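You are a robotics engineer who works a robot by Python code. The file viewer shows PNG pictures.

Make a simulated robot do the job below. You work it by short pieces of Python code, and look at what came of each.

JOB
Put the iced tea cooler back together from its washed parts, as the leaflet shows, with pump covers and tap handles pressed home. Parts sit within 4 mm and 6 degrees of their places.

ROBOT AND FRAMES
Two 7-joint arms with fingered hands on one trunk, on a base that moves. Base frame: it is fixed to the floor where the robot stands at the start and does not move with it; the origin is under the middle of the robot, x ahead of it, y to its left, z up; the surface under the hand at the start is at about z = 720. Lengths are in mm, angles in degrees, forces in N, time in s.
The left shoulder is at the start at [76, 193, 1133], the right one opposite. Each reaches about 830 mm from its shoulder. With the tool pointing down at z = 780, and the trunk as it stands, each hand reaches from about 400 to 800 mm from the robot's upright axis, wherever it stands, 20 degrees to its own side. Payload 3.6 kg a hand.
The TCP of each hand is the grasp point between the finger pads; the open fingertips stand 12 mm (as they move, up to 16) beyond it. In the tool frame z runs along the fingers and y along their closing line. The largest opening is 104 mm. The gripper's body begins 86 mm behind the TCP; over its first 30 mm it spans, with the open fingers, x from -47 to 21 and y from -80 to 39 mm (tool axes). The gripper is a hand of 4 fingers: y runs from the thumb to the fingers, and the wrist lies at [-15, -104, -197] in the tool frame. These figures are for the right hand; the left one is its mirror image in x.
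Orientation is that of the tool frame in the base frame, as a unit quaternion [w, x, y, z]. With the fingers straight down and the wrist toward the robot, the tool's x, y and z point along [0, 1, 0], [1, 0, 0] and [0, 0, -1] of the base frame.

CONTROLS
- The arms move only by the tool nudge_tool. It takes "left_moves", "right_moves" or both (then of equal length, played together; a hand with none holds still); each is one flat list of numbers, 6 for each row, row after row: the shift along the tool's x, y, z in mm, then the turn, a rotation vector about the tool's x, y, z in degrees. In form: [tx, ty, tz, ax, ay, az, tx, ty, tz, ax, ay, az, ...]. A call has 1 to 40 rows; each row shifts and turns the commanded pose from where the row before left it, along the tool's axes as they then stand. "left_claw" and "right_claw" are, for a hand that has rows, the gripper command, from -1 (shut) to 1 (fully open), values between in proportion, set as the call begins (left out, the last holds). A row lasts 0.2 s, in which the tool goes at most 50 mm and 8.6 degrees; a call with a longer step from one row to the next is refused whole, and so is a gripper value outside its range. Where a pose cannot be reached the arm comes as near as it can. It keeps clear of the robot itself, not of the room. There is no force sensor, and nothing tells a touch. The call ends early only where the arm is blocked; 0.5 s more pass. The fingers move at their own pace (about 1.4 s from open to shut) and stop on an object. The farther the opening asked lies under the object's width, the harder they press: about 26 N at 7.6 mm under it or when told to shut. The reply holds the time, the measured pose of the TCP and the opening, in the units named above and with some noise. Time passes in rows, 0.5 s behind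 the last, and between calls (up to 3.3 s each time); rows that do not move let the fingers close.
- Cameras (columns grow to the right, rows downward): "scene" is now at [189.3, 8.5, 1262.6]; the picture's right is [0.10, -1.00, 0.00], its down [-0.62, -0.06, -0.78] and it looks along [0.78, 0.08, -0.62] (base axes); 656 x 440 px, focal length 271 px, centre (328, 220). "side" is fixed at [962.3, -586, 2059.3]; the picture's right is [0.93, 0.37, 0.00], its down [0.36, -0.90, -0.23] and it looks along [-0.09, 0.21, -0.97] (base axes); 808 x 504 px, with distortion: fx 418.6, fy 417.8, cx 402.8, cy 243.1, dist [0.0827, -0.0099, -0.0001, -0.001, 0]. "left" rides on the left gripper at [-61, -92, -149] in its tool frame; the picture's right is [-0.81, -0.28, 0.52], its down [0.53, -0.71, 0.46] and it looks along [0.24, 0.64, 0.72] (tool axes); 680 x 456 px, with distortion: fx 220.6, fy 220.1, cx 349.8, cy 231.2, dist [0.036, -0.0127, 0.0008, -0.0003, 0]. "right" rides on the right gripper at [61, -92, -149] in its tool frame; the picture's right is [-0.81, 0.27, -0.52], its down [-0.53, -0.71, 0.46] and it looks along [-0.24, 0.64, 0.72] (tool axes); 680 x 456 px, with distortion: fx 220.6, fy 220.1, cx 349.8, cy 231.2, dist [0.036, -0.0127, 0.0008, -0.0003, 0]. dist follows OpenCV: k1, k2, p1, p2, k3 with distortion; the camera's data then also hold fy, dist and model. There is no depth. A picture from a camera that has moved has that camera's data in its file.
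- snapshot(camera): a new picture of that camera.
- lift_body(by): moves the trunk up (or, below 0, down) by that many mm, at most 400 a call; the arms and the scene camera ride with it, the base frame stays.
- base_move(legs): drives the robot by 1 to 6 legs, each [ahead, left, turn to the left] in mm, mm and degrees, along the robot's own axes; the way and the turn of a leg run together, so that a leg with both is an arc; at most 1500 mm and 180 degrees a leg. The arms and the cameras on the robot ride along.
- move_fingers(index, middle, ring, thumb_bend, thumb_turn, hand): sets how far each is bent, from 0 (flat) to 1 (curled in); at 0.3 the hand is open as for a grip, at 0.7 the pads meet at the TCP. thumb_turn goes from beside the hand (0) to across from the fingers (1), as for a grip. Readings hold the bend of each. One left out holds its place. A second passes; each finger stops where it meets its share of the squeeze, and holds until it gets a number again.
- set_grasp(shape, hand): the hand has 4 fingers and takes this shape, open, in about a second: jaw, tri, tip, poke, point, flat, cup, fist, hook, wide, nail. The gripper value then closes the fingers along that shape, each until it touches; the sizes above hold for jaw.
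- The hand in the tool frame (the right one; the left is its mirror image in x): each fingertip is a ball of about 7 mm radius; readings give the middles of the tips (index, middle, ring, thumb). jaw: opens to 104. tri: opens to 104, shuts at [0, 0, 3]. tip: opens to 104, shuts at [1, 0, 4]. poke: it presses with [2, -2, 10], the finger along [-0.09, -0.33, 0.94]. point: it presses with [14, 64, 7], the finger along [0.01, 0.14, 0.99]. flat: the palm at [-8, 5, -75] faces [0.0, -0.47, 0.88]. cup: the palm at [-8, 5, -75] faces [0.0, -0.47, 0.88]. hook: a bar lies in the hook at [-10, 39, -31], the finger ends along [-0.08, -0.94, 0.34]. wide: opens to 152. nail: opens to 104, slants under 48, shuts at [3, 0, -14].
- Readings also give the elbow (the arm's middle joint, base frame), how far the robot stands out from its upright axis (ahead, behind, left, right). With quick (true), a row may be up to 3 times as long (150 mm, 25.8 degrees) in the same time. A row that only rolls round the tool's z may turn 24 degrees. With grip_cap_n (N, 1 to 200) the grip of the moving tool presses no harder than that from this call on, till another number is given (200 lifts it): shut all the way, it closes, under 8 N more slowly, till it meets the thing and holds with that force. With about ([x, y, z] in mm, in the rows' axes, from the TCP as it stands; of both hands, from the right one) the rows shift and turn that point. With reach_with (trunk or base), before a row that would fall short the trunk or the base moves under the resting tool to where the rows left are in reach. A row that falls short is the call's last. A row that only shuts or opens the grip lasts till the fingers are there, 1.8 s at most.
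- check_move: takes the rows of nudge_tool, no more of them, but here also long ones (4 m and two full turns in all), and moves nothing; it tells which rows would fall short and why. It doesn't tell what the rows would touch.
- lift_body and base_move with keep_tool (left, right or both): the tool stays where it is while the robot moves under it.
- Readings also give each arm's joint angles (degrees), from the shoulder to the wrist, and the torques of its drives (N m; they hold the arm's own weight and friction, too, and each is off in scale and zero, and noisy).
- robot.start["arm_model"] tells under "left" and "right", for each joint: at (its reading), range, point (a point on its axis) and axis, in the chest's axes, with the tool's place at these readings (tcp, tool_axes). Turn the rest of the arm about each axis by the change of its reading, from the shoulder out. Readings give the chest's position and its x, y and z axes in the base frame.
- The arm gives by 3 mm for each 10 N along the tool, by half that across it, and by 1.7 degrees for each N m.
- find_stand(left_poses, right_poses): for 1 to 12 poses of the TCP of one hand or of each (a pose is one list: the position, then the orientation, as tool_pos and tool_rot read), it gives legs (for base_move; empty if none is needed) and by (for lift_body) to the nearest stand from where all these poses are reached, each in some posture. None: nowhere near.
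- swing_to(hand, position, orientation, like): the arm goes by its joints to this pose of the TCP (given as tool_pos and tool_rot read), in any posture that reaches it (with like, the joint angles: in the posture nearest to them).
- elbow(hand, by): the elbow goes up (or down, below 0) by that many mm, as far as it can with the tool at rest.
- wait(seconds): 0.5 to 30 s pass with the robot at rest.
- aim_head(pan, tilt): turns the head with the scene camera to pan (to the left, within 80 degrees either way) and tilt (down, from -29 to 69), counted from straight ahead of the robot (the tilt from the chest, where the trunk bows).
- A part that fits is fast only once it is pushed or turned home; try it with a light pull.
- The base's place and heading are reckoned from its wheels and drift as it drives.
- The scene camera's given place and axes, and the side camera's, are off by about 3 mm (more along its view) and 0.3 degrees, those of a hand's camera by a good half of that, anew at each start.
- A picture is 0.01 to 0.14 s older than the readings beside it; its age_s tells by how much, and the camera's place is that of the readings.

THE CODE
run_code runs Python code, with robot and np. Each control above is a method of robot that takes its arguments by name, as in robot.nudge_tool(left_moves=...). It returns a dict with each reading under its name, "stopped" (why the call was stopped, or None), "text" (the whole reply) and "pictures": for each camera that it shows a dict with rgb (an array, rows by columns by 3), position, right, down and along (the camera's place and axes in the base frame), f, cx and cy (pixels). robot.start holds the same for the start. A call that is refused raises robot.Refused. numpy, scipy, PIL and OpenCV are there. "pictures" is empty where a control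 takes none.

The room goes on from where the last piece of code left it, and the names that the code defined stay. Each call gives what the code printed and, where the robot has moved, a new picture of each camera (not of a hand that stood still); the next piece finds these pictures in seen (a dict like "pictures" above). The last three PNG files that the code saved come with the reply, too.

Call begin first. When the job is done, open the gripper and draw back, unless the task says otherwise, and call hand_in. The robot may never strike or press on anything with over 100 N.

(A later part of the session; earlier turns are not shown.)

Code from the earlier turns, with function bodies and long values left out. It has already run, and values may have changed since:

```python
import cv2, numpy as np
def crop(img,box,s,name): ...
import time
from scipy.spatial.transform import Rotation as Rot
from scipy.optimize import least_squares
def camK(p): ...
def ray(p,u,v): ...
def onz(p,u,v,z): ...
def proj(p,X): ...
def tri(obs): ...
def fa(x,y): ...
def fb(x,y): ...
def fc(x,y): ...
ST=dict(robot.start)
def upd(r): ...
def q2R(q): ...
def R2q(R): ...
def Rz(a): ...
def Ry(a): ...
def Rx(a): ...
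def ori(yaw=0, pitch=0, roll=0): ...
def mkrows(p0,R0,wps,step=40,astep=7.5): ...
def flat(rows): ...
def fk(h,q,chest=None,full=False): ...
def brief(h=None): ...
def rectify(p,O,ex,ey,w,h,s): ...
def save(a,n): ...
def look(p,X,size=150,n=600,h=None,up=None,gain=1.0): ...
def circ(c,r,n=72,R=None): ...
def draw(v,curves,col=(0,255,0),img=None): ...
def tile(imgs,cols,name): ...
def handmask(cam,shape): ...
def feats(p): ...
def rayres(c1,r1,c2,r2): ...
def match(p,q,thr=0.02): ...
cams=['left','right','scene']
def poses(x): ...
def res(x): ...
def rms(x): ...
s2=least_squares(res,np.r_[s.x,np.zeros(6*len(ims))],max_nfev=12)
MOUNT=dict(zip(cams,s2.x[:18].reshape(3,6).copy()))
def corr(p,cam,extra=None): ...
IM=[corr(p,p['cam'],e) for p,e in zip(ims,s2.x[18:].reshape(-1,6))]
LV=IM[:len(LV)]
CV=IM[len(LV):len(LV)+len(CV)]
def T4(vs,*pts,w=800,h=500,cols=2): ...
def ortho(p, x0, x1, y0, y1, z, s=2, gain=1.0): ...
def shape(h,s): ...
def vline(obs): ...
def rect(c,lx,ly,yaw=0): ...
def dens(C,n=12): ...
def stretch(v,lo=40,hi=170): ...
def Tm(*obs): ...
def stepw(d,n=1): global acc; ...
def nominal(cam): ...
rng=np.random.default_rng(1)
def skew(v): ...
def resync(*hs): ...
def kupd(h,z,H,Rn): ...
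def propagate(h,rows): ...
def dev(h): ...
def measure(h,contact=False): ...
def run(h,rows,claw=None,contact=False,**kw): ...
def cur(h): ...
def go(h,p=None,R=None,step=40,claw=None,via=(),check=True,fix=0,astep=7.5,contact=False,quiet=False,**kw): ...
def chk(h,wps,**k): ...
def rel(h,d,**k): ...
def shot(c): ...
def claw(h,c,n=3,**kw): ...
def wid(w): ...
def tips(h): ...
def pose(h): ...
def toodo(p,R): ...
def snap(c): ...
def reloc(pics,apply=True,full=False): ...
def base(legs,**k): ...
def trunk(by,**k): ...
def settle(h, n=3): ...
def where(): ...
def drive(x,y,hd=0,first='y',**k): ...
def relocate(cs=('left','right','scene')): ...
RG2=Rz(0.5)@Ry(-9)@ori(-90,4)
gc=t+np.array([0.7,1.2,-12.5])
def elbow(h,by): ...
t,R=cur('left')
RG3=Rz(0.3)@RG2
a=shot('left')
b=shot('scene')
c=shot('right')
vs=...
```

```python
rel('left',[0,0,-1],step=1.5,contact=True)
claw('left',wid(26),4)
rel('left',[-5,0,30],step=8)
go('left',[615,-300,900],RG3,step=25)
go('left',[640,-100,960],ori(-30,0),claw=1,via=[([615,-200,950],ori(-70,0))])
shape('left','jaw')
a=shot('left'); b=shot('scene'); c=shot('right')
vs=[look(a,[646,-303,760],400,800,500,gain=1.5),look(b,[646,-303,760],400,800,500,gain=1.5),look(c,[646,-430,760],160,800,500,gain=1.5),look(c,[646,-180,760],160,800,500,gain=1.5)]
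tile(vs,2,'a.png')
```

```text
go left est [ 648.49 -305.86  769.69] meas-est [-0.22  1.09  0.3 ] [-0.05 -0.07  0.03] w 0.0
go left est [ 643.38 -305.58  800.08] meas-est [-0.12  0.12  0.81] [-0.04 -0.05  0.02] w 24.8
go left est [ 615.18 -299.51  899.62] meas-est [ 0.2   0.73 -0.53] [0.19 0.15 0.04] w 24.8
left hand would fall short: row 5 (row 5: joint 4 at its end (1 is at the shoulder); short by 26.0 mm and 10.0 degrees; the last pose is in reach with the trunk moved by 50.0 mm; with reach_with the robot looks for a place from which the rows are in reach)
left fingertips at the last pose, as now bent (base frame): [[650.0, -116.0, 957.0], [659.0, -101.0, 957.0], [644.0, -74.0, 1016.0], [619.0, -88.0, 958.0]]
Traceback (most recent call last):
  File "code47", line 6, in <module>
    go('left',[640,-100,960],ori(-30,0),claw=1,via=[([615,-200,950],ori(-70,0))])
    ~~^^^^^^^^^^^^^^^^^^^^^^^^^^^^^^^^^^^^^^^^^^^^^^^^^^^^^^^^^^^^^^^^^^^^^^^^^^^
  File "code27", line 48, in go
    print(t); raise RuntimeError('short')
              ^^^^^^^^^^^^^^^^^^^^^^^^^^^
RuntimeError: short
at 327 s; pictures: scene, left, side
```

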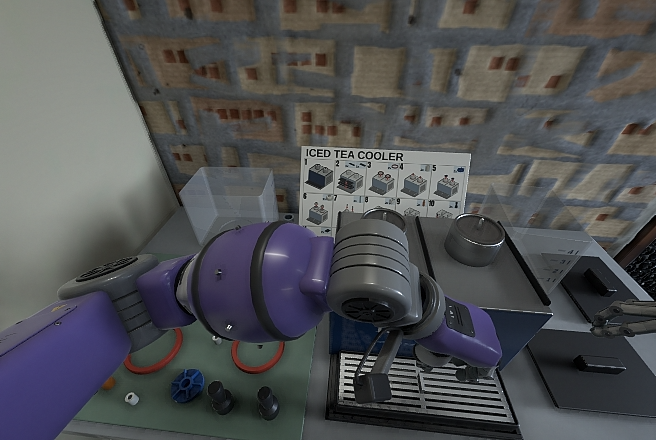

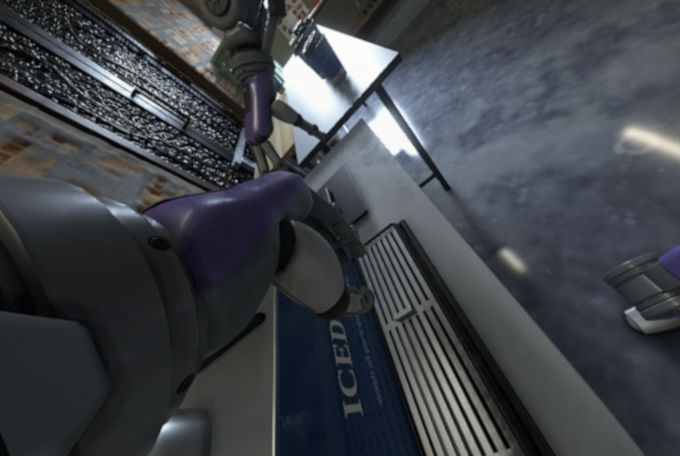

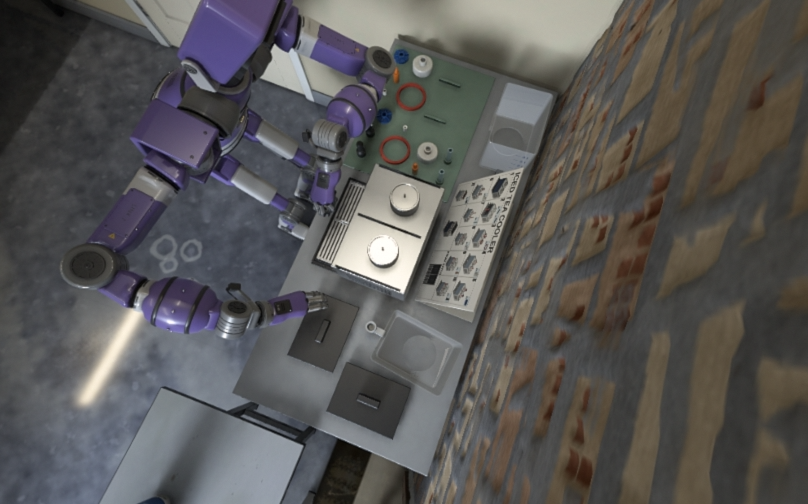

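```python
trunk(70)
go('left',[720,-60,1020],ori(-40,0),claw=1,via=[([640,-200,1020],ori(-80,0))])
shape('left','jaw')
go('right',[660,-590,880],ori(40,5))
a=shot('left'); b=shot('scene'); c=shot('right')
vs=[look(a,[646,-303,760],400,800,500,gain=1.5),look(b,[646,-303,760],400,800,500,gain=1.5),look(c,[646,-430,760],160,800,500,gain=1.5),look(c,[646,-180,760],160,800,500,gain=1.5)]
tile(vs,2,'a.png')
```

```text
trunk None [297.7, -169.6, 1219.8] [-441.0, 95.0]
go left est [ 719.09  -59.43 1018.89] meas-est [-0.3   0.15 -0.2 ] [-0.14 -0.02 -0.07] w 97.7
go right est [ 659.54 -589.78  880.62] meas-est [-0.32  0.18  0.47] [-0.03  0.03  0.08] w 98.1
at 335 s; pictures: scene, left, side, a.png
```

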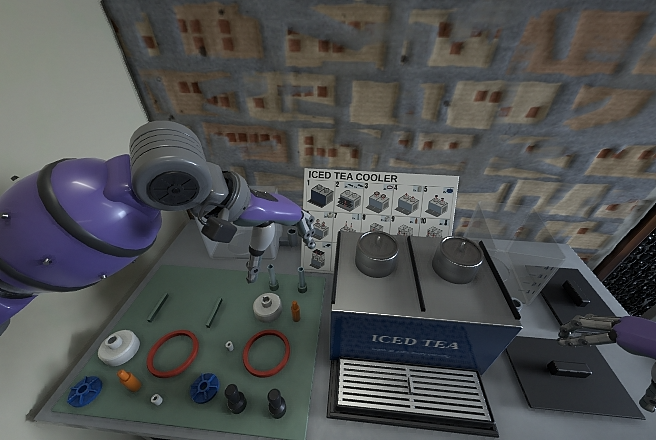

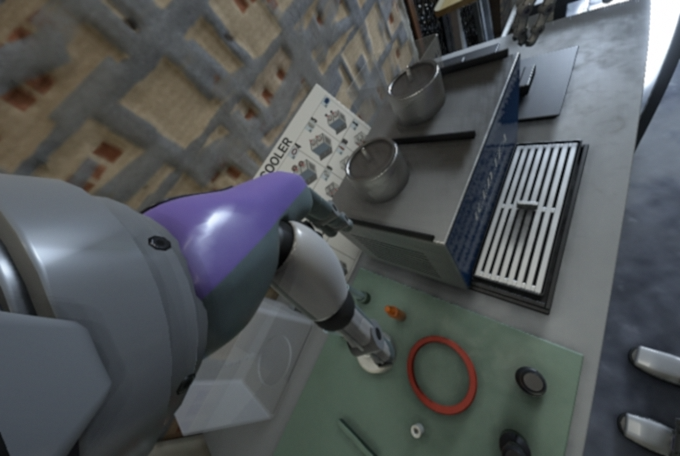

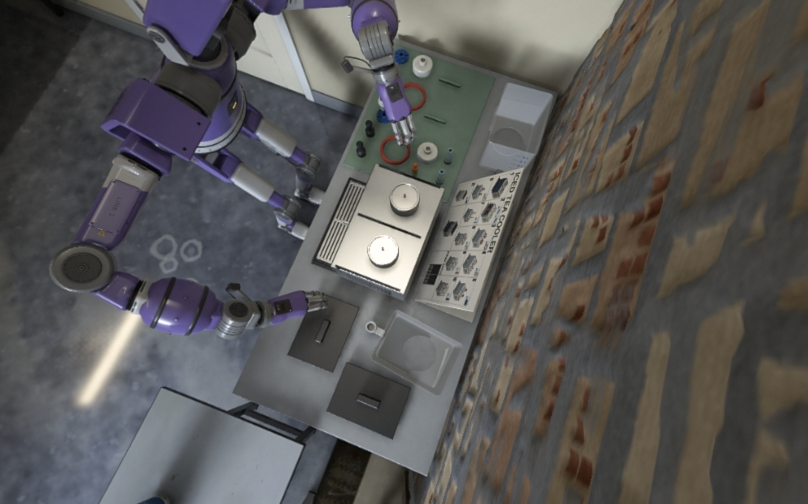

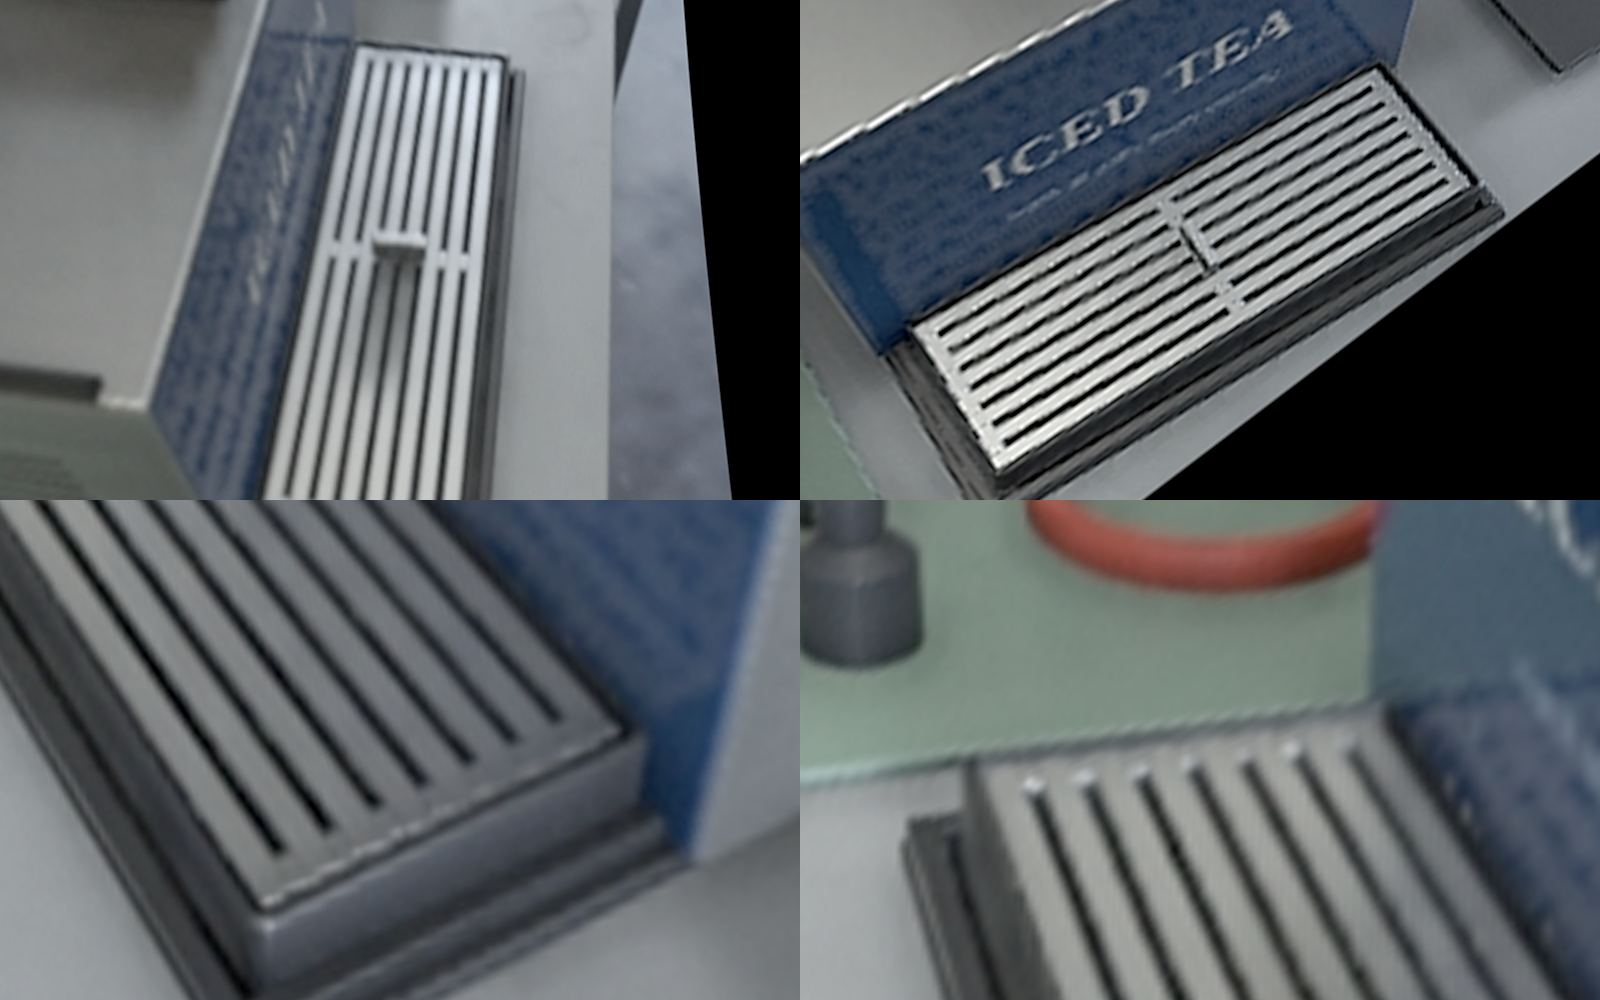

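```python
go('left',[760,-150,1010],ori(-20,25)); settle('left',1); d1=shot('left')
go('left',[830,-130,1010],ori(-50,10)); settle('left',1); d2=shot('left')
go('left',[760,60,1020],ori(0,0))
go('right',[790,-480,1010],ori(40,20),via=[([680,-560,1020],ori(40,10))]); settle('right',1); d3=shot('right')
go('right',[780,-440,1010],ori(-10,30)); settle('right',1); d4=shot('right')
go('right',[800,-320,1030],ori(20,10)); settle('right',1); d5=shot('right')
go('right',[720,-560,1040],ori(10,10))
DV=[d1,d2,d5,CV[1],d3,d4,CV[2],CV[3]]
DC=[[822,-223,975]]*4+[[823,-383,975]]*4
vs=[look(p,c_,100,400) for p,c_ in zip(DV,DC)]
tile(vs,4,'a.png')
```

```text
go left est [ 760.42 -149.75 1010.56] meas-est [0.2  0.04 0.42] [ 0.18 -0.04  0.29] w 97.7
go left est [ 829.99 -129.49 1010.46] meas-est [-0.01  0.48  0.43] [ 0.07  0.02 -0.1 ] w 97.7
go left est [ 760.82   59.99 1019.11] meas-est [ 0.42  0.   -0.42] [-0.24 -0.15 -0.  ] w 97.7
go right est [ 791.08 -481.13 1010.25] meas-est [ 0.57 -0.57  0.14] [0.06 0.05 0.02] w 98.1
go right est [ 780.32 -439.81 1009.74] meas-est [ 0.25  0.14 -0.25] [ 0.09 -0.26  0.09] w 98.1
go right est [ 799.68 -319.96 1029.94] meas-est [-0.26  0.04 -0.05] [ 0.04 -0.03 -0.09] w 98.1
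go right est [ 721.15 -560.53 1039.23] meas-est [ 0.76 -0.37 -0.54] [-0.1  -0.13 -0.01] w 98.1
at 358 s; pictures: scene, right, left, side, a.png
```

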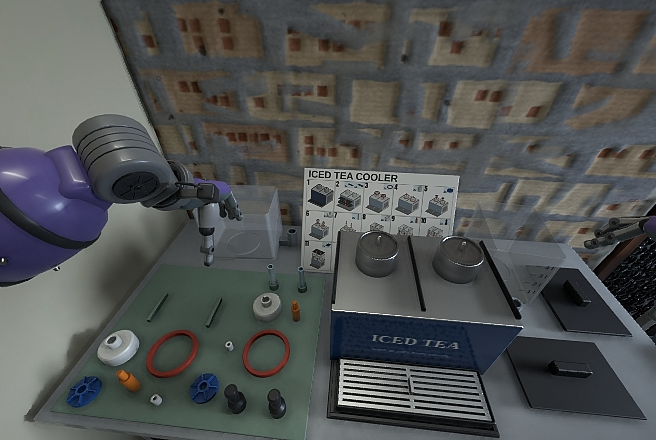

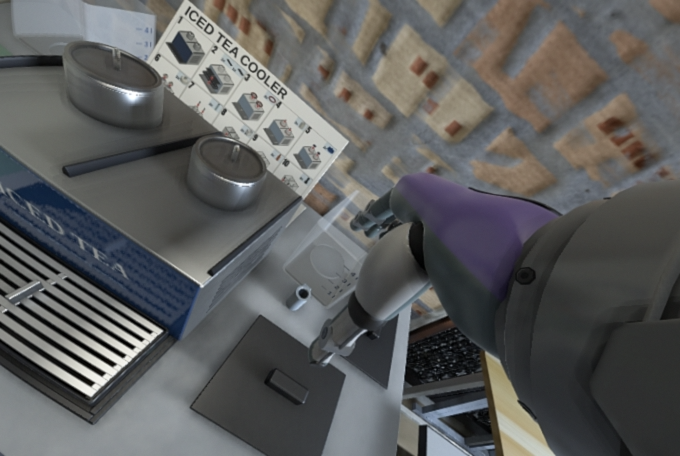

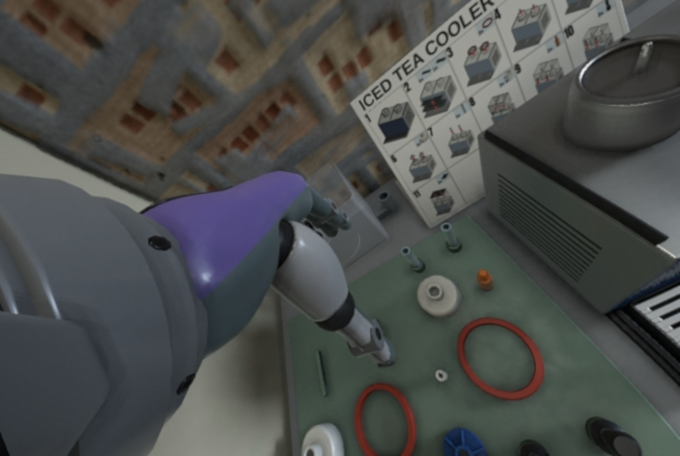

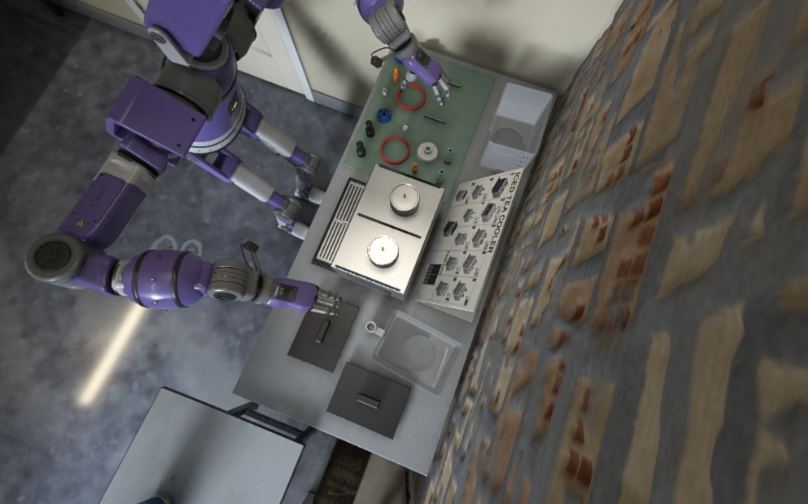

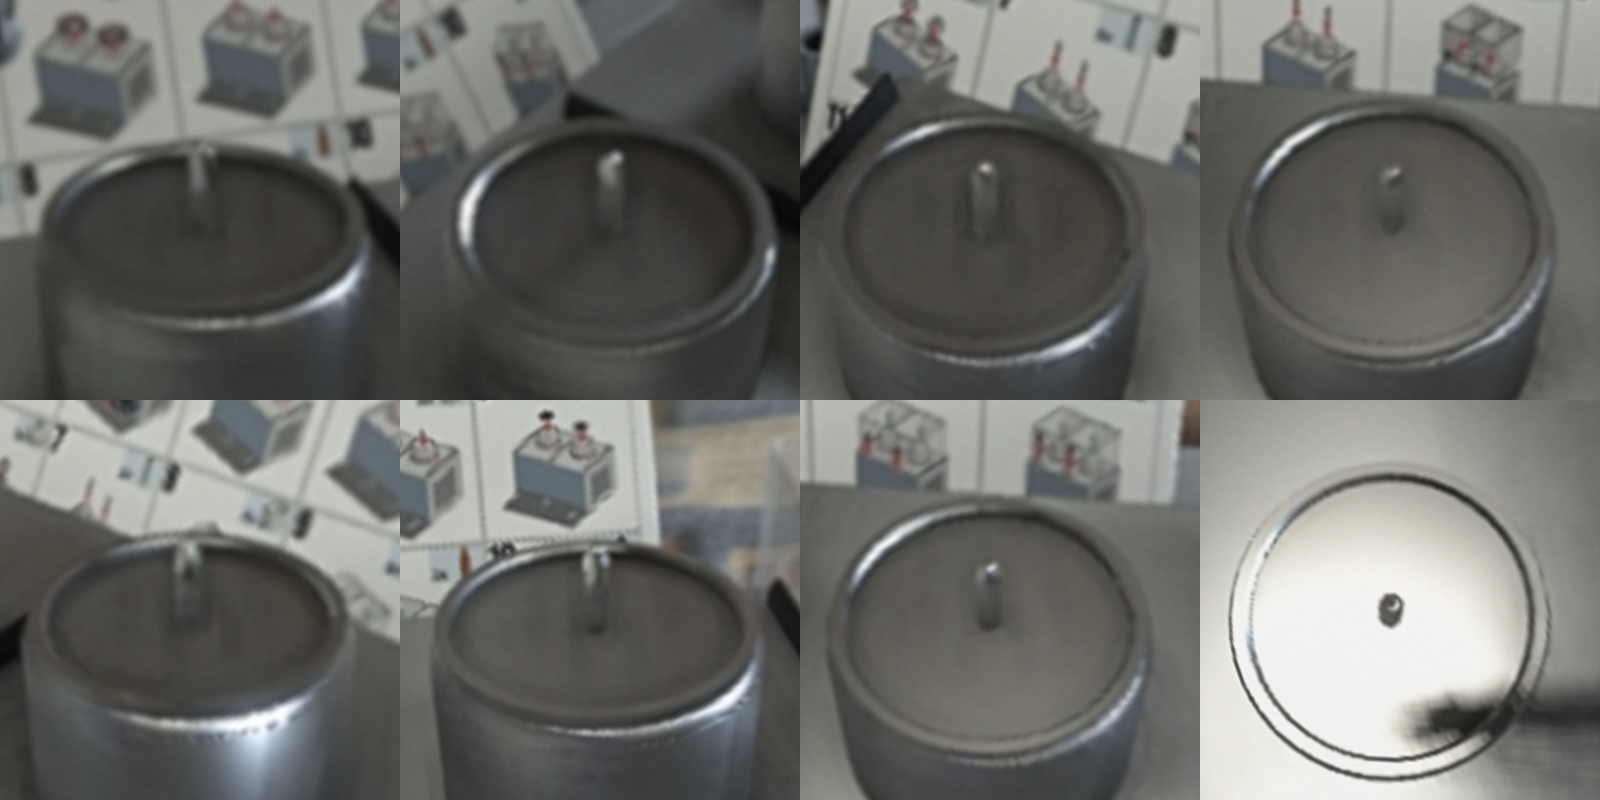

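```python
print(vline([(vs[0],201,185),(vs[1],211,190),(vs[2],185,200),(vs[3],192,200)]))
print(vline([(vs[4],188,185),(vs[5],196,190),(vs[6],189,200),(vs[7],191,210)]))
print('tip1',tri([(vs[0],202,147),(vs[1],212,152),(vs[2],185,164),(vs[3],192,168)]))
print('tip2',tri([(vs[4],188,143),(vs[5],196,147),(vs[6],190,165),(vs[7],191,203)]))
print('base2',tri([(vs[4],188,220),(vs[5],196,226),(vs[6],189,222),(vs[7],190,217)]))
def sil(p,c,r,z0,z1):
    c=np.array(c,float)[:2]; d=c-p['position'][:2]; D=np.linalg.norm(d); d/=D; n=np.array([-d[1],d[0]])
    if D<=r: return []
    s=r/D; out=[]
    for sg in(1,-1):
        q=c+r*(sg*n*np.sqrt(1-s*s)-d*s); out.append(np.array([[q[0],q[1],z0],[q[0],q[1],z1]]))
    return out
def cyl(p,c,r,z0,z1): return [circ([c[0],c[1],z0],r),circ([c[0],c[1],z1],r)]+sil(p,c,r,z0,z1)
PIN=[vline([(vs[0],201,185),(vs[1],211,190),(vs[2],185,200),(vs[3],192,200)])[0],vline([(vs[4],188,185),(vs[5],196,190),(vs[6],189,200),(vs[7],191,210)])[0]]
vs=[look(p,np.array(c_)-[0,0,20],130,400) for p,c_ in zip(DV,DC)]
tile([draw(v,cyl(v,PIN[i//4],40.5,920,968)+[circ([*PIN[i//4],972],36)]+cyl(v,PIN[i//4],3,967,986)) for i,v in enumerate(vs)],4,'a.png')
```

```text
(array([ 817.21, -221.56]), array([ 0.26, -0.2 , -0.18,  0.03]))
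(array([ 820.42, -381.01]), array([ 0.2 ,  0.59, -0.48, -0.26]))
tip1 (array([ 817.17, -221.91,  992.66]), [0.3, 0.8, 0.9, 0.5])
tip2 (array([ 820.03, -381.12,  991.88]), [0.4, 0.5, 0.2, 0.6])
base2 (array([ 819.71, -380.99,  969.74]), [0.6, 0.5, 0.5, 0.5])
at 358 s; pictures: a.png
```

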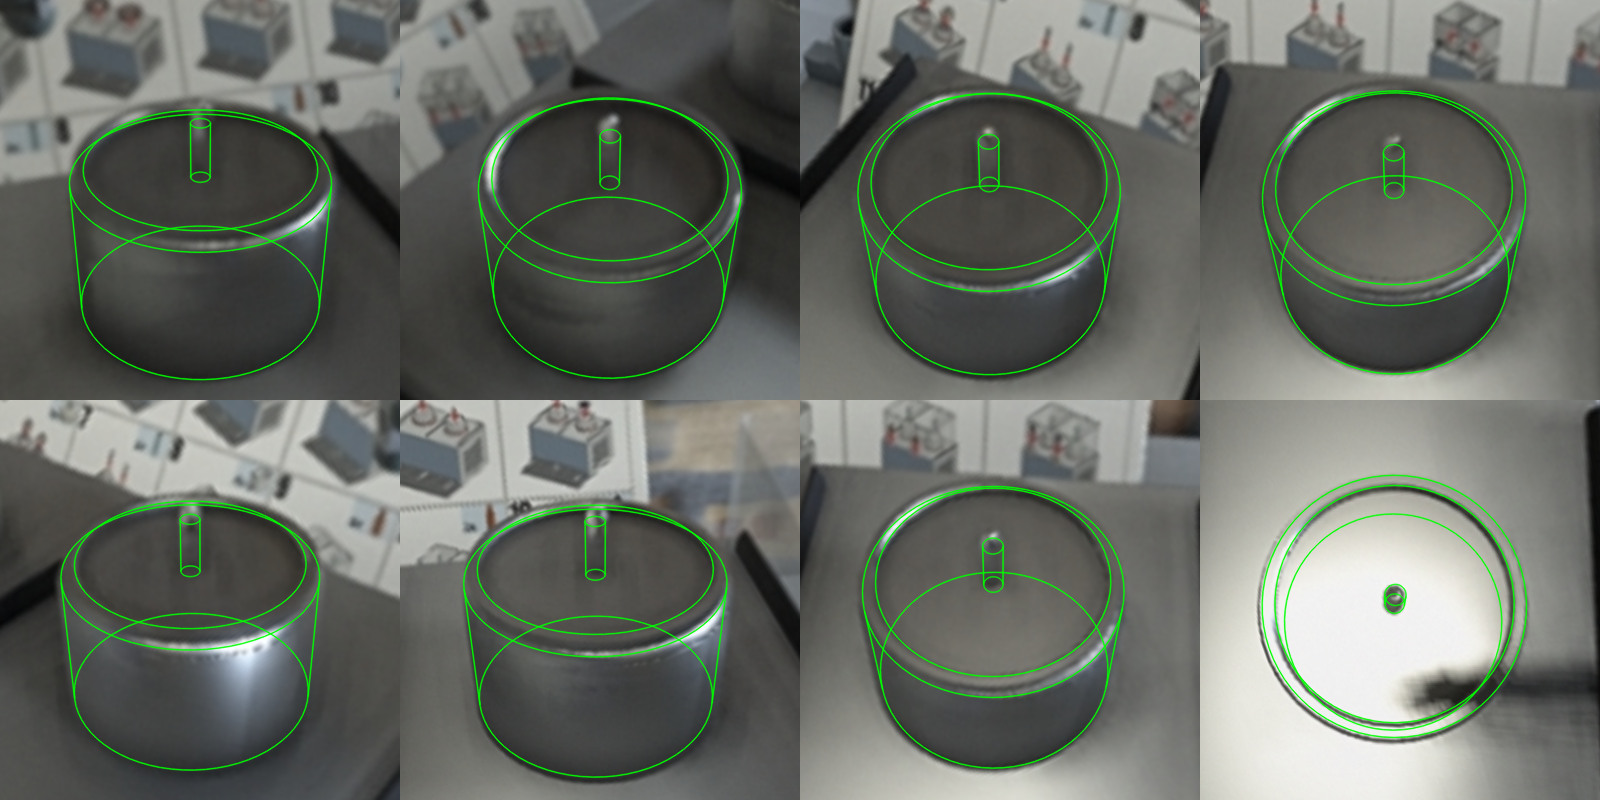

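```python
PIN=[np.array([817.4,-221.5]),np.array([819.6,-381.2])]
go('left',[720,100,900],ori(0,0))
shape('left','wide')
for c_ in (1,0.75,0.6,0.5,0.4,0.3):
    claw('left',c_,3); print(c_,ST['left_gripper_width'],ST['left_fingertips'],ST['left_bend'])
claw('left',0.75,3)
GV=[]
for pos,R in [([760,70,850],ori(0,0)),([680,60,860],ori(-10,15)),([740,270,850],ori(0,0)),([660,230,870],ori(20,15))]:
    go('left',pos,R); settle('left',1); GV.append(shot('left'))
tile([look(p,c_,130,500) for p,c_ in zip(GV,[[694,4,728]]*2+[[671,209,728]]*2)],2,'a.png')
```

```text
go left est [720.19  98.87 899.94] meas-est [-0.04 -0.86  0.05] [-0.08 -0.21 -0.22] w 97.7
1 151.5 [[-5.9, 83.6, -14.0], [11.2, 83.7, -13.1], [26.5, 84.2, -16.7], [0.0, -83.9, -14.6]] [0.14, 0.16, 0.13, 0.0, 1.0]
0.75 134.1 [[-5.5, 73.2, -6.7], [11.6, 74.4, -5.2], [27.3, 73.5, -8.9], [-0.2, -73.7, -6.6]] [0.22, 0.22, 0.2, 0.0, 1.0]
0.6 119.5 [[-5.2, 66.1, -1.0], [11.2, 68.6, -1.0], [27.6, 68.0, -5.2], [-0.8, -67.5, -2.2]] [0.26, 0.25, 0.24, 0.04, 0.98]
0.5 115.9 [[-5.7, 64.2, -1.0], [11.2, 65.5, 0.8], [26.7, 63.9, -1.8], [-0.7, -64.5, -1.0]] [0.28, 0.27, 0.27, 0.16, 0.97]
0.4 99.0 [[-5.9, 60.0, 1.2], [10.8, 59.4, 2.7], [27.2, 60.7, 0.3], [-0.2, -59.6, 1.1]] [0.3, 0.29, 0.29, 0.35, 0.97]
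0.3 93.3 [[-5.7, 55.9, 2.9], [10.7, 56.0, 2.3], [26.9, 57.0, 0.8], [0.3, -57.1, 2.1]] [0.33, 0.32, 0.32, 0.35, 0.97]
go left est [759.69  70.2  848.84] meas-est [-0.12  0.1  -1.25] [ 0.22  0.33 -0.12] w 132.3
go left est [679.35  59.87 860.39] meas-est [-0.81 -0.13  0.5 ] [-0.12 -0.31  0.12] w 132.3
go left est [740.25 270.65 850.63] meas-est [0.11 0.5  0.46] [-0.17 -0.05 -0.22] w 132.3
go left est [660.47 230.04 869.5 ] meas-est [ 0.47  0.05 -0.51] [-0.05  0.1   0.08] w 132.3
at 387 s; pictures: scene, left, side, a.png
```

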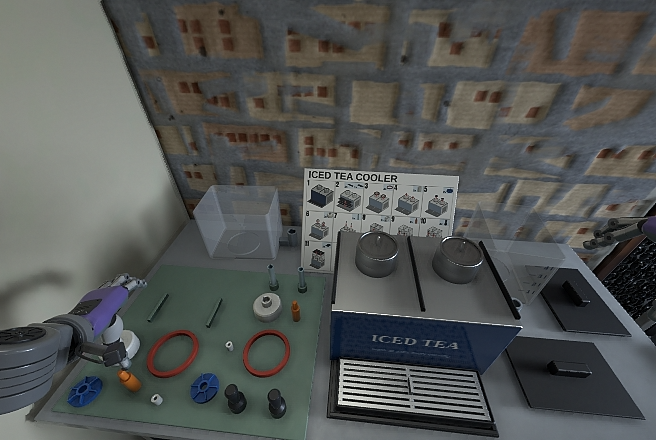

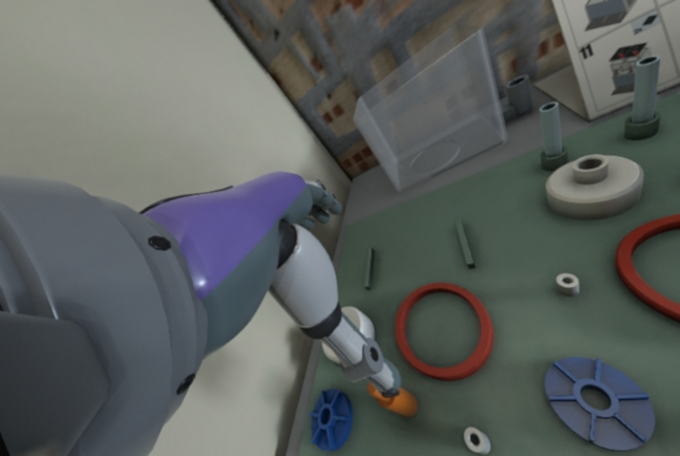

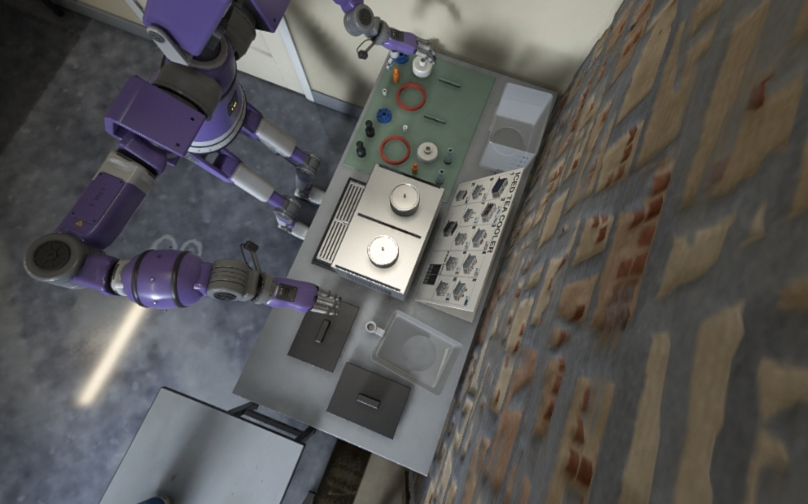

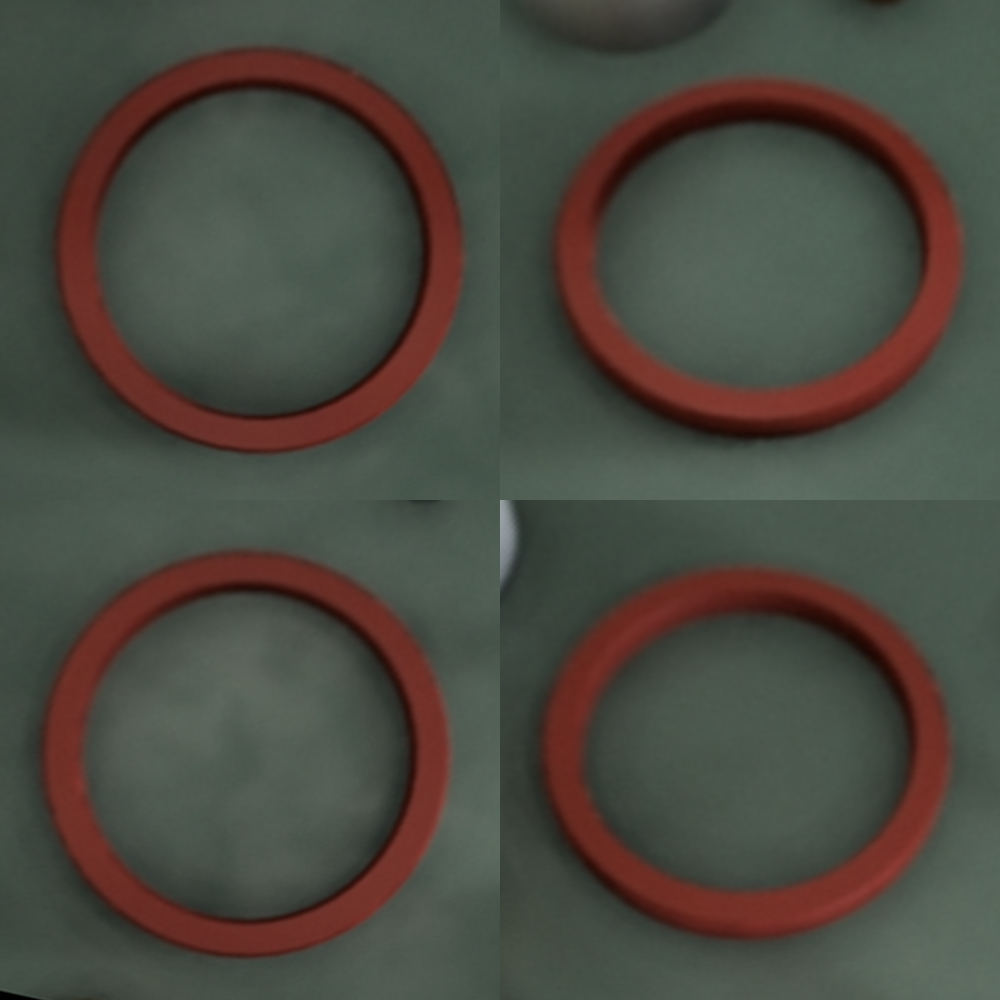

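```python
from scipy.ndimage import map_coordinates, gaussian_filter1d
def arc(p,c,r,side='all',n=36,span=85,R=None):
    c=np.array(c,float); R=np.eye(3) if R is None else R
    d=R.T@(c-p['position']); a0=np.arctan2(d[1],d[0])
    t={'all':np.linspace(-np.pi,np.pi,2*n),'far':np.radians(np.linspace(-span,span,n)),'near':np.pi+np.radians(np.linspace(-span,span,n))}[side]+a0
    return c+np.stack([r*np.cos(t),r*np.sin(t),0*t],1)@R.T
def chan(p,ch):
    im=p['rgb'].astype(np.float32)
    return {'rgb':im,'red':(im[...,0]-im[...,1])[...,None],'blue':(im[...,2]-im[...,0])[...,None],'gray':im.mean(2)[...,None]}[ch]
def efit(pics,model,x0,prior,ch='rgb',search=(5,3,2,1.5),mask=True,thr=4,verbose=True):
    x=np.array(x0,float); x00=x.copy(); prior=np.array(prior,float)
    ims=[chan(p,ch) for p in pics]
    for s in search:
        O=[]
        for p,im in zip(pics,ims):
            Cs=model(x,p); uv=[proj(p,C) for C in Cs]
            tn=np.vstack([np.gradient(u,axis=0) for u in uv]); uv=np.vstack(uv)
            nr=np.stack([tn[:,1],-tn[:,0]],1); nr/=np.linalg.norm(nr,axis=1)[:,None]+1e-9
            ts=np.arange(-s-1,s+1.01,0.2); Q=uv[:,None]+ts[None,:,None]*nr[:,None]
            pr=np.stack([map_coordinates(im[...,k],[Q[...,1],Q[...,0]],order=3,mode='nearest') for k in range(im.shape[2])],-1)
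            g=np.linalg.norm(gaussian_filter1d(pr,2.0,axis=1,order=1,mode='nearest'),axis=2)*5
            gw=g*np.exp(-(ts/(1.5*s))**2/2); gw[:,:5]=0; gw[:,-5:]=0
            k=gw.argmax(1); 
            for _ in range(3):
                i=np.arange(len(k)); k=np.clip(k+(g[i,np.minimum(k+1,len(ts)-1)]>g[i,k])*1-(g[i,np.maximum(k-1,0)]>g[i,k])*1,1,len(ts)-2)
            gm=g[np.arange(len(k)),k]
            H,W=im.shape[:2]; ok=(gm>thr)&(k>5)&(k<len(ts)-6)&(uv[:,0]>3)&(uv[:,0]<W-4)&(uv[:,1]>3)&(uv[:,1]<H-4)
            if mask and p.get('cam') in('left','right'):
                m=handmask(p['cam'],im.shape); ok&=m[np.clip(uv[:,1].astype(int),0,H-1),np.clip(uv[:,0].astype(int),0,W-1)]>0
            O.append((uv+ts[k][:,None]*nr,nr,ok))
        def f(y):
            r=[((np.vstack([proj(p,C) for C in model(y,p)])-t)*nr).sum(1)[ok]/0.3 for p,(t,nr,ok) in zip(pics,O)]
            r=np.concatenate(r); return np.r_[np.sign(r)*np.sqrt(2*np.log1p(r*r/2))*0.5,(y-x00)/prior]
        x=least_squares(f,x).x
    if verbose:
        r=[((np.vstack([proj(p,C) for C in model(x,p)])-t)*nr).sum(1)[ok] for p,(t,nr,ok) in zip(pics,O)]
        print('fit',x,'n',[len(a) for a in r],'med',[round(float(np.median(np.abs(a))),2) if len(a) else None for a in r])
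    return x
def ringm(x,p):
    cx,cy,z0,z1,ri,ro=x[:6]
    R=np.eye(3) if len(x)==6 else Rot.from_rotvec(np.radians([x[6],x[7],0])).as_matrix()
    c0=np.array([cx,cy,z0]); c1=c0+R[:,2]*(z1-z0)
    return [arc(p,c1,ro,'far',R=R),arc(p,c0,ro,'near',R=R),arc(p,c1,ri,'near',R=R),arc(p,c0,ri,'far',R=R)]
RING2=efit(GV[:2]+[LV[2],LV[3]],ringm,[694,1,725,733,43,52.5],[20,20,10,10,5,5],'red')
RING1=efit(GV[2:]+[LV[4]],ringm,[670,210,725,733,43,52.5],[20,20,10,10,5,5],'red')
tile([draw(look(p,np.r_[x[:2],728],130,500),ringm(x,p)) for p,x in zip(GV,[RING2]*2+[RING1]*2)],2,'a.png')
```

```text
fit [695.38   1.83 726.43 732.72  43.07  51.97] n [117, 144, 144, 144] med [0.73, 0.28, 0.27, 0.65]
fit [670.12 209.49 732.25 737.26  41.96  51.61] n [144, 141, 120] med [0.39, 0.28, 0.73]
at 387 s; pictures: a.png
```

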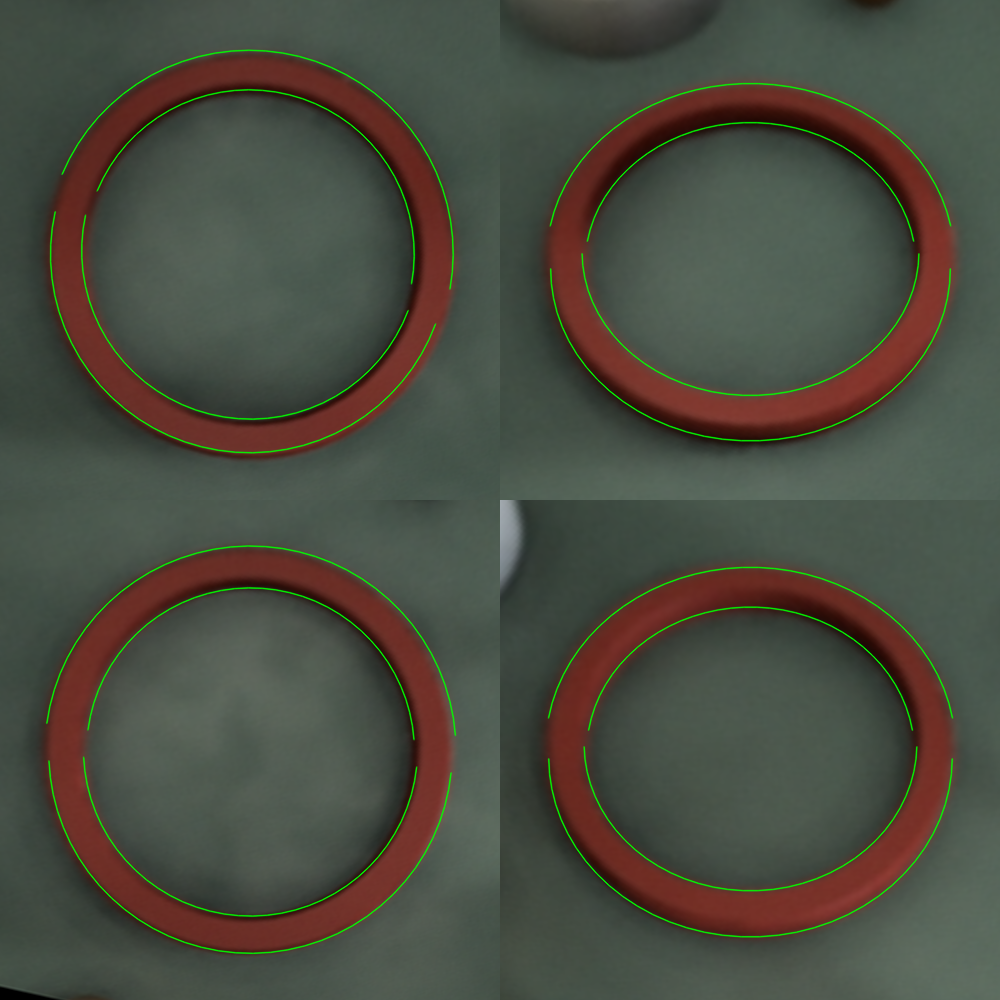

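```python
CAL=[d1,d2,d3,d4,d5]+GV
go('left',[760,100,980],ori(0,10))
for pos,R in [([880,60,960],ori(0,10)),([900,80,950],ori(25,25)),([900,40,1000],ori(-30,0,20)),([900,-40,1040],ori(-20,-10,0)),([900,-60,1040],ori(10,20,-25)),([900,-120,1050],ori(-30,10,25)),([820,-200,1060],ori(-35,25,0)),([850,-260,1050],ori(-40,0,0)),([760,60,1020],ori(0,0))]:
    try:
        go('left',pos,R,quiet=True); settle('left',2); CAL.append(shot('left'))
    except RuntimeError: pass
for pos,R in [([800,-450,1060],ori(0,20)),([930,-430,1040],ori(-15,10)),([930,-350,1050],ori(20,10,-20)),([900,-300,1060],ori(-15,15,25)),([900,-260,1050],ori(25,-10,0)),([850,-300,1060],ori(40,25,0)),([850,-400,1070],ori(-25,30,-20)),([720,-560,1040],ori(10,10))]:
    try:
        go('right',pos,R,quiet=True); settle('right',2); CAL.append(shot('right'))
    except RuntimeError: pass
CAL.append(shot('scene')); print(len(CAL))
```

```text
go left est [761.43 100.35 981.19] meas-est [1.04 0.24 0.89] [0.1  0.07 0.05] w 132.3
27
at 468 s; pictures: scene, left, side
```

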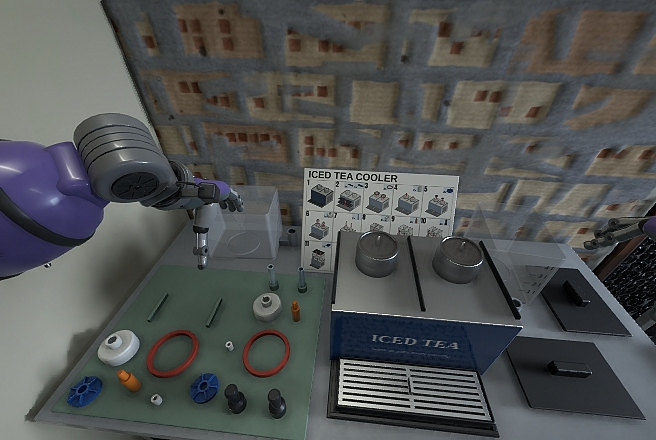

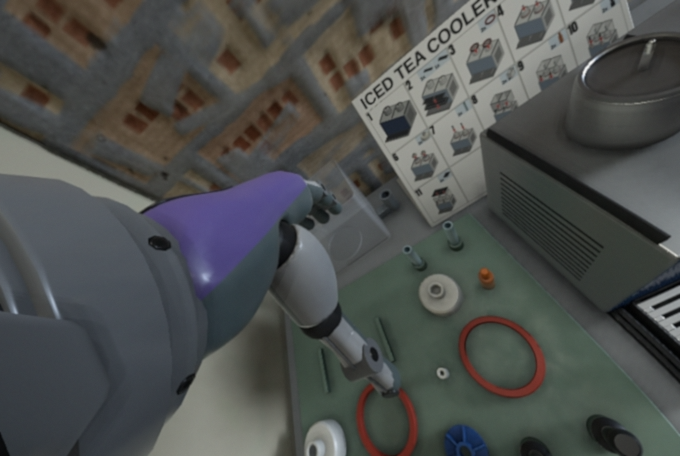

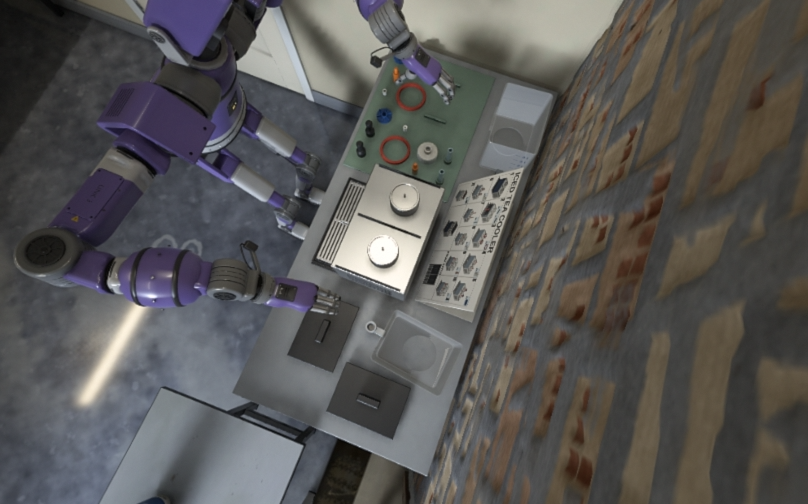

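```python
from scipy.sparse import lil_matrix
ims2=CAL+IM; nN=len(CAL); N=len(ims2)
PAIRS=[]
for i in range(N):
    for j in range(i):
        if np.linalg.norm(ims2[i]['position']-ims2[j]['position'])<40: continue
        m=match(ims2[i],ims2[j],thr=0.012)
        if m:
            k=rng.permutation(len(m[0]))[:40]; PAIRS.append((i,j)+tuple(a[k] for a in m))
I=np.concatenate([[x[0]]*len(x[2]) for x in PAIRS]);J=np.concatenate([[x[1]]*len(x[2]) for x in PAIRS])
A=np.vstack([x[2] for x in PAIRS]);B=np.vstack([x[3] for x in PAIRS]);T=np.concatenate([x[4] for x in PAIRS]); print(len(PAIRS),len(T))
ci=np.array([cams.index(p['cam']) for p in ims2]); old=np.arange(N)>=nN
Rs=np.array([camK(p)[2].T for p in ims2]);cs=np.array([p['position'] for p in ims2])
e_old=np.vstack([np.zeros((nN,6)),s2.x[18:].reshape(-1,6)])
sig=np.where((old|(ci==2))[:,None],[.65,.65,.65,.1,.1,.1],[.3,.3,.3,.05,.05,.05])
def poses2(x):
    t=x[:18].reshape(3,6)[ci]+x[21:].reshape(-1,6)
    R=Rs@Rot.from_rotvec(np.radians(t[:,3:])).as_matrix(); c=cs+np.einsum('nij,nj->ni',Rs,t[:,:3])
    Q=Rz(x[20]); o=np.array([800,-200,0.])
    R[old]=Q@R[old]; c[old]=(c[old]-o)@Q.T+o+[x[18],x[19],0]
    return R,c
def res2(x,raw=False):
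    R,c=poses2(x)
    d,_,_=rayres(c[I],np.einsum('nij,nj->ni',R[I],A),c[J],np.einsum('nij,nj->ni',R[J],B)); r=d/T*220
    if raw: return r
    r=r/0.25; r=np.sign(r)*np.sqrt(2*np.log1p(r*r/2))*0.5
    return np.r_[r,(x[:18]+np.concatenate([MOUNT[c] for c in cams]))/np.tile([2,2,2,.2,.2,.2],3),x[18:21]/[5,5,.5],((x[21:].reshape(-1,6)+e_old)/sig).ravel()]
x=np.zeros(21+6*N)
t0=time.time()
for it in range(6):
    r0=res2(x); Jm=np.zeros((len(r0),len(x)))
    for k in range(len(x)):
        y=x.copy(); y[k]+=1e-4; Jm[:,k]=(res2(y)-r0)/1e-4
    H=Jm.T@Jm; x=x-np.linalg.solve(H,Jm.T@r0); print(it,np.median(np.abs(res2(x,True))).round(3),(r0**2).sum().round(0),round(time.time()-t0))
print(x[:18].reshape(3,6)); print(np.sqrt(np.diag(np.linalg.inv(H)))[:18].reshape(3,6)); print(x[18:21]); print(x[21:].reshape(-1,6)[:nN].std(0),(x[21:].reshape(-1,6)+e_old)[nN:].std(0))
XB=x.copy()
```

```text
1290 46230
0 0.11 12978.0 6
1 0.108 7946.0 11
2 0.108 7895.0 17
3 0.108 7893.0 23
4 0.108 7893.0 28
5 0.108 7893.0 34
[[-0.03  0.11 -0.74 -0.09  0.   -0.06]
 [ 0.69 -0.22 -0.62 -0.04 -0.03 -0.07]
 [ 0.49  0.24 -0.69  0.01 -0.04 -0.06]]
[[0.23 0.23 0.25 0.03 0.03 0.02]
 [0.23 0.24 0.24 0.03 0.03 0.03]
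 [0.6  0.72 0.53 0.07 0.06 0.06]]
[-0.73 -0.2  -0.04]
[0.16 0.23 0.25 0.04 0.04 0.03] [0.38 0.35 0.43 0.06 0.05 0.05]
at 468 s; pictures: none, as the robot has not moved
```

```python
Rn,cn=poses2(XB)
for p,R_,c_ in zip(ims2,Rn,cn):
    p['position']=c_; p['right'],p['down'],p['along']=R_.T
for k,c_ in enumerate(cams): MOUNT[c_]=MOUNT[c_]+XB[6*k:6*k+6]
REF=[p for p in ims2]
RING2=efit(GV[:2]+[LV[2],LV[3]],ringm,[694,1,725,733,43,52.5],[20,20,10,10,5,5],'red')
RING1=efit(GV[2:]+[LV[4],LV[0]],ringm,[670,210,725,733,43,52.5],[20,20,10,10,5,5],'red')
def drumm(x,p):
    cx,cy,ri,z,ro,zb=x
    return [arc(p,[cx,cy,z],ri,'far',span=100),arc(p,[cx,cy,zb],ro,'near',span=60)]
vs=[look(p,c_,100,400) for p,c_ in zip(DV,DC)]
tile([draw(v,cyl(v,PIN[i//4],3,970,989.5)+[circ([*PIN[i//4],971],36)]) for i,v in enumerate(vs)],4,'b.png')
tile([draw(look(p,np.r_[x[:2],728],130,500),ringm(x,p)) for p,x in zip(GV,[RING2]*2+[RING1]*2)],2,'a.png')
```

```text
fit [693.68   2.12 729.22 734.61  42.64  51.85] n [137, 144, 144, 144] med [0.31, 0.26, 0.28, 0.3]
fit [669.89 208.83 730.37 736.39  42.36  51.78] n [135, 142, 141, 83] med [0.5, 0.44, 0.29, 0.11]
at 468 s; pictures: b.png, a.png
```

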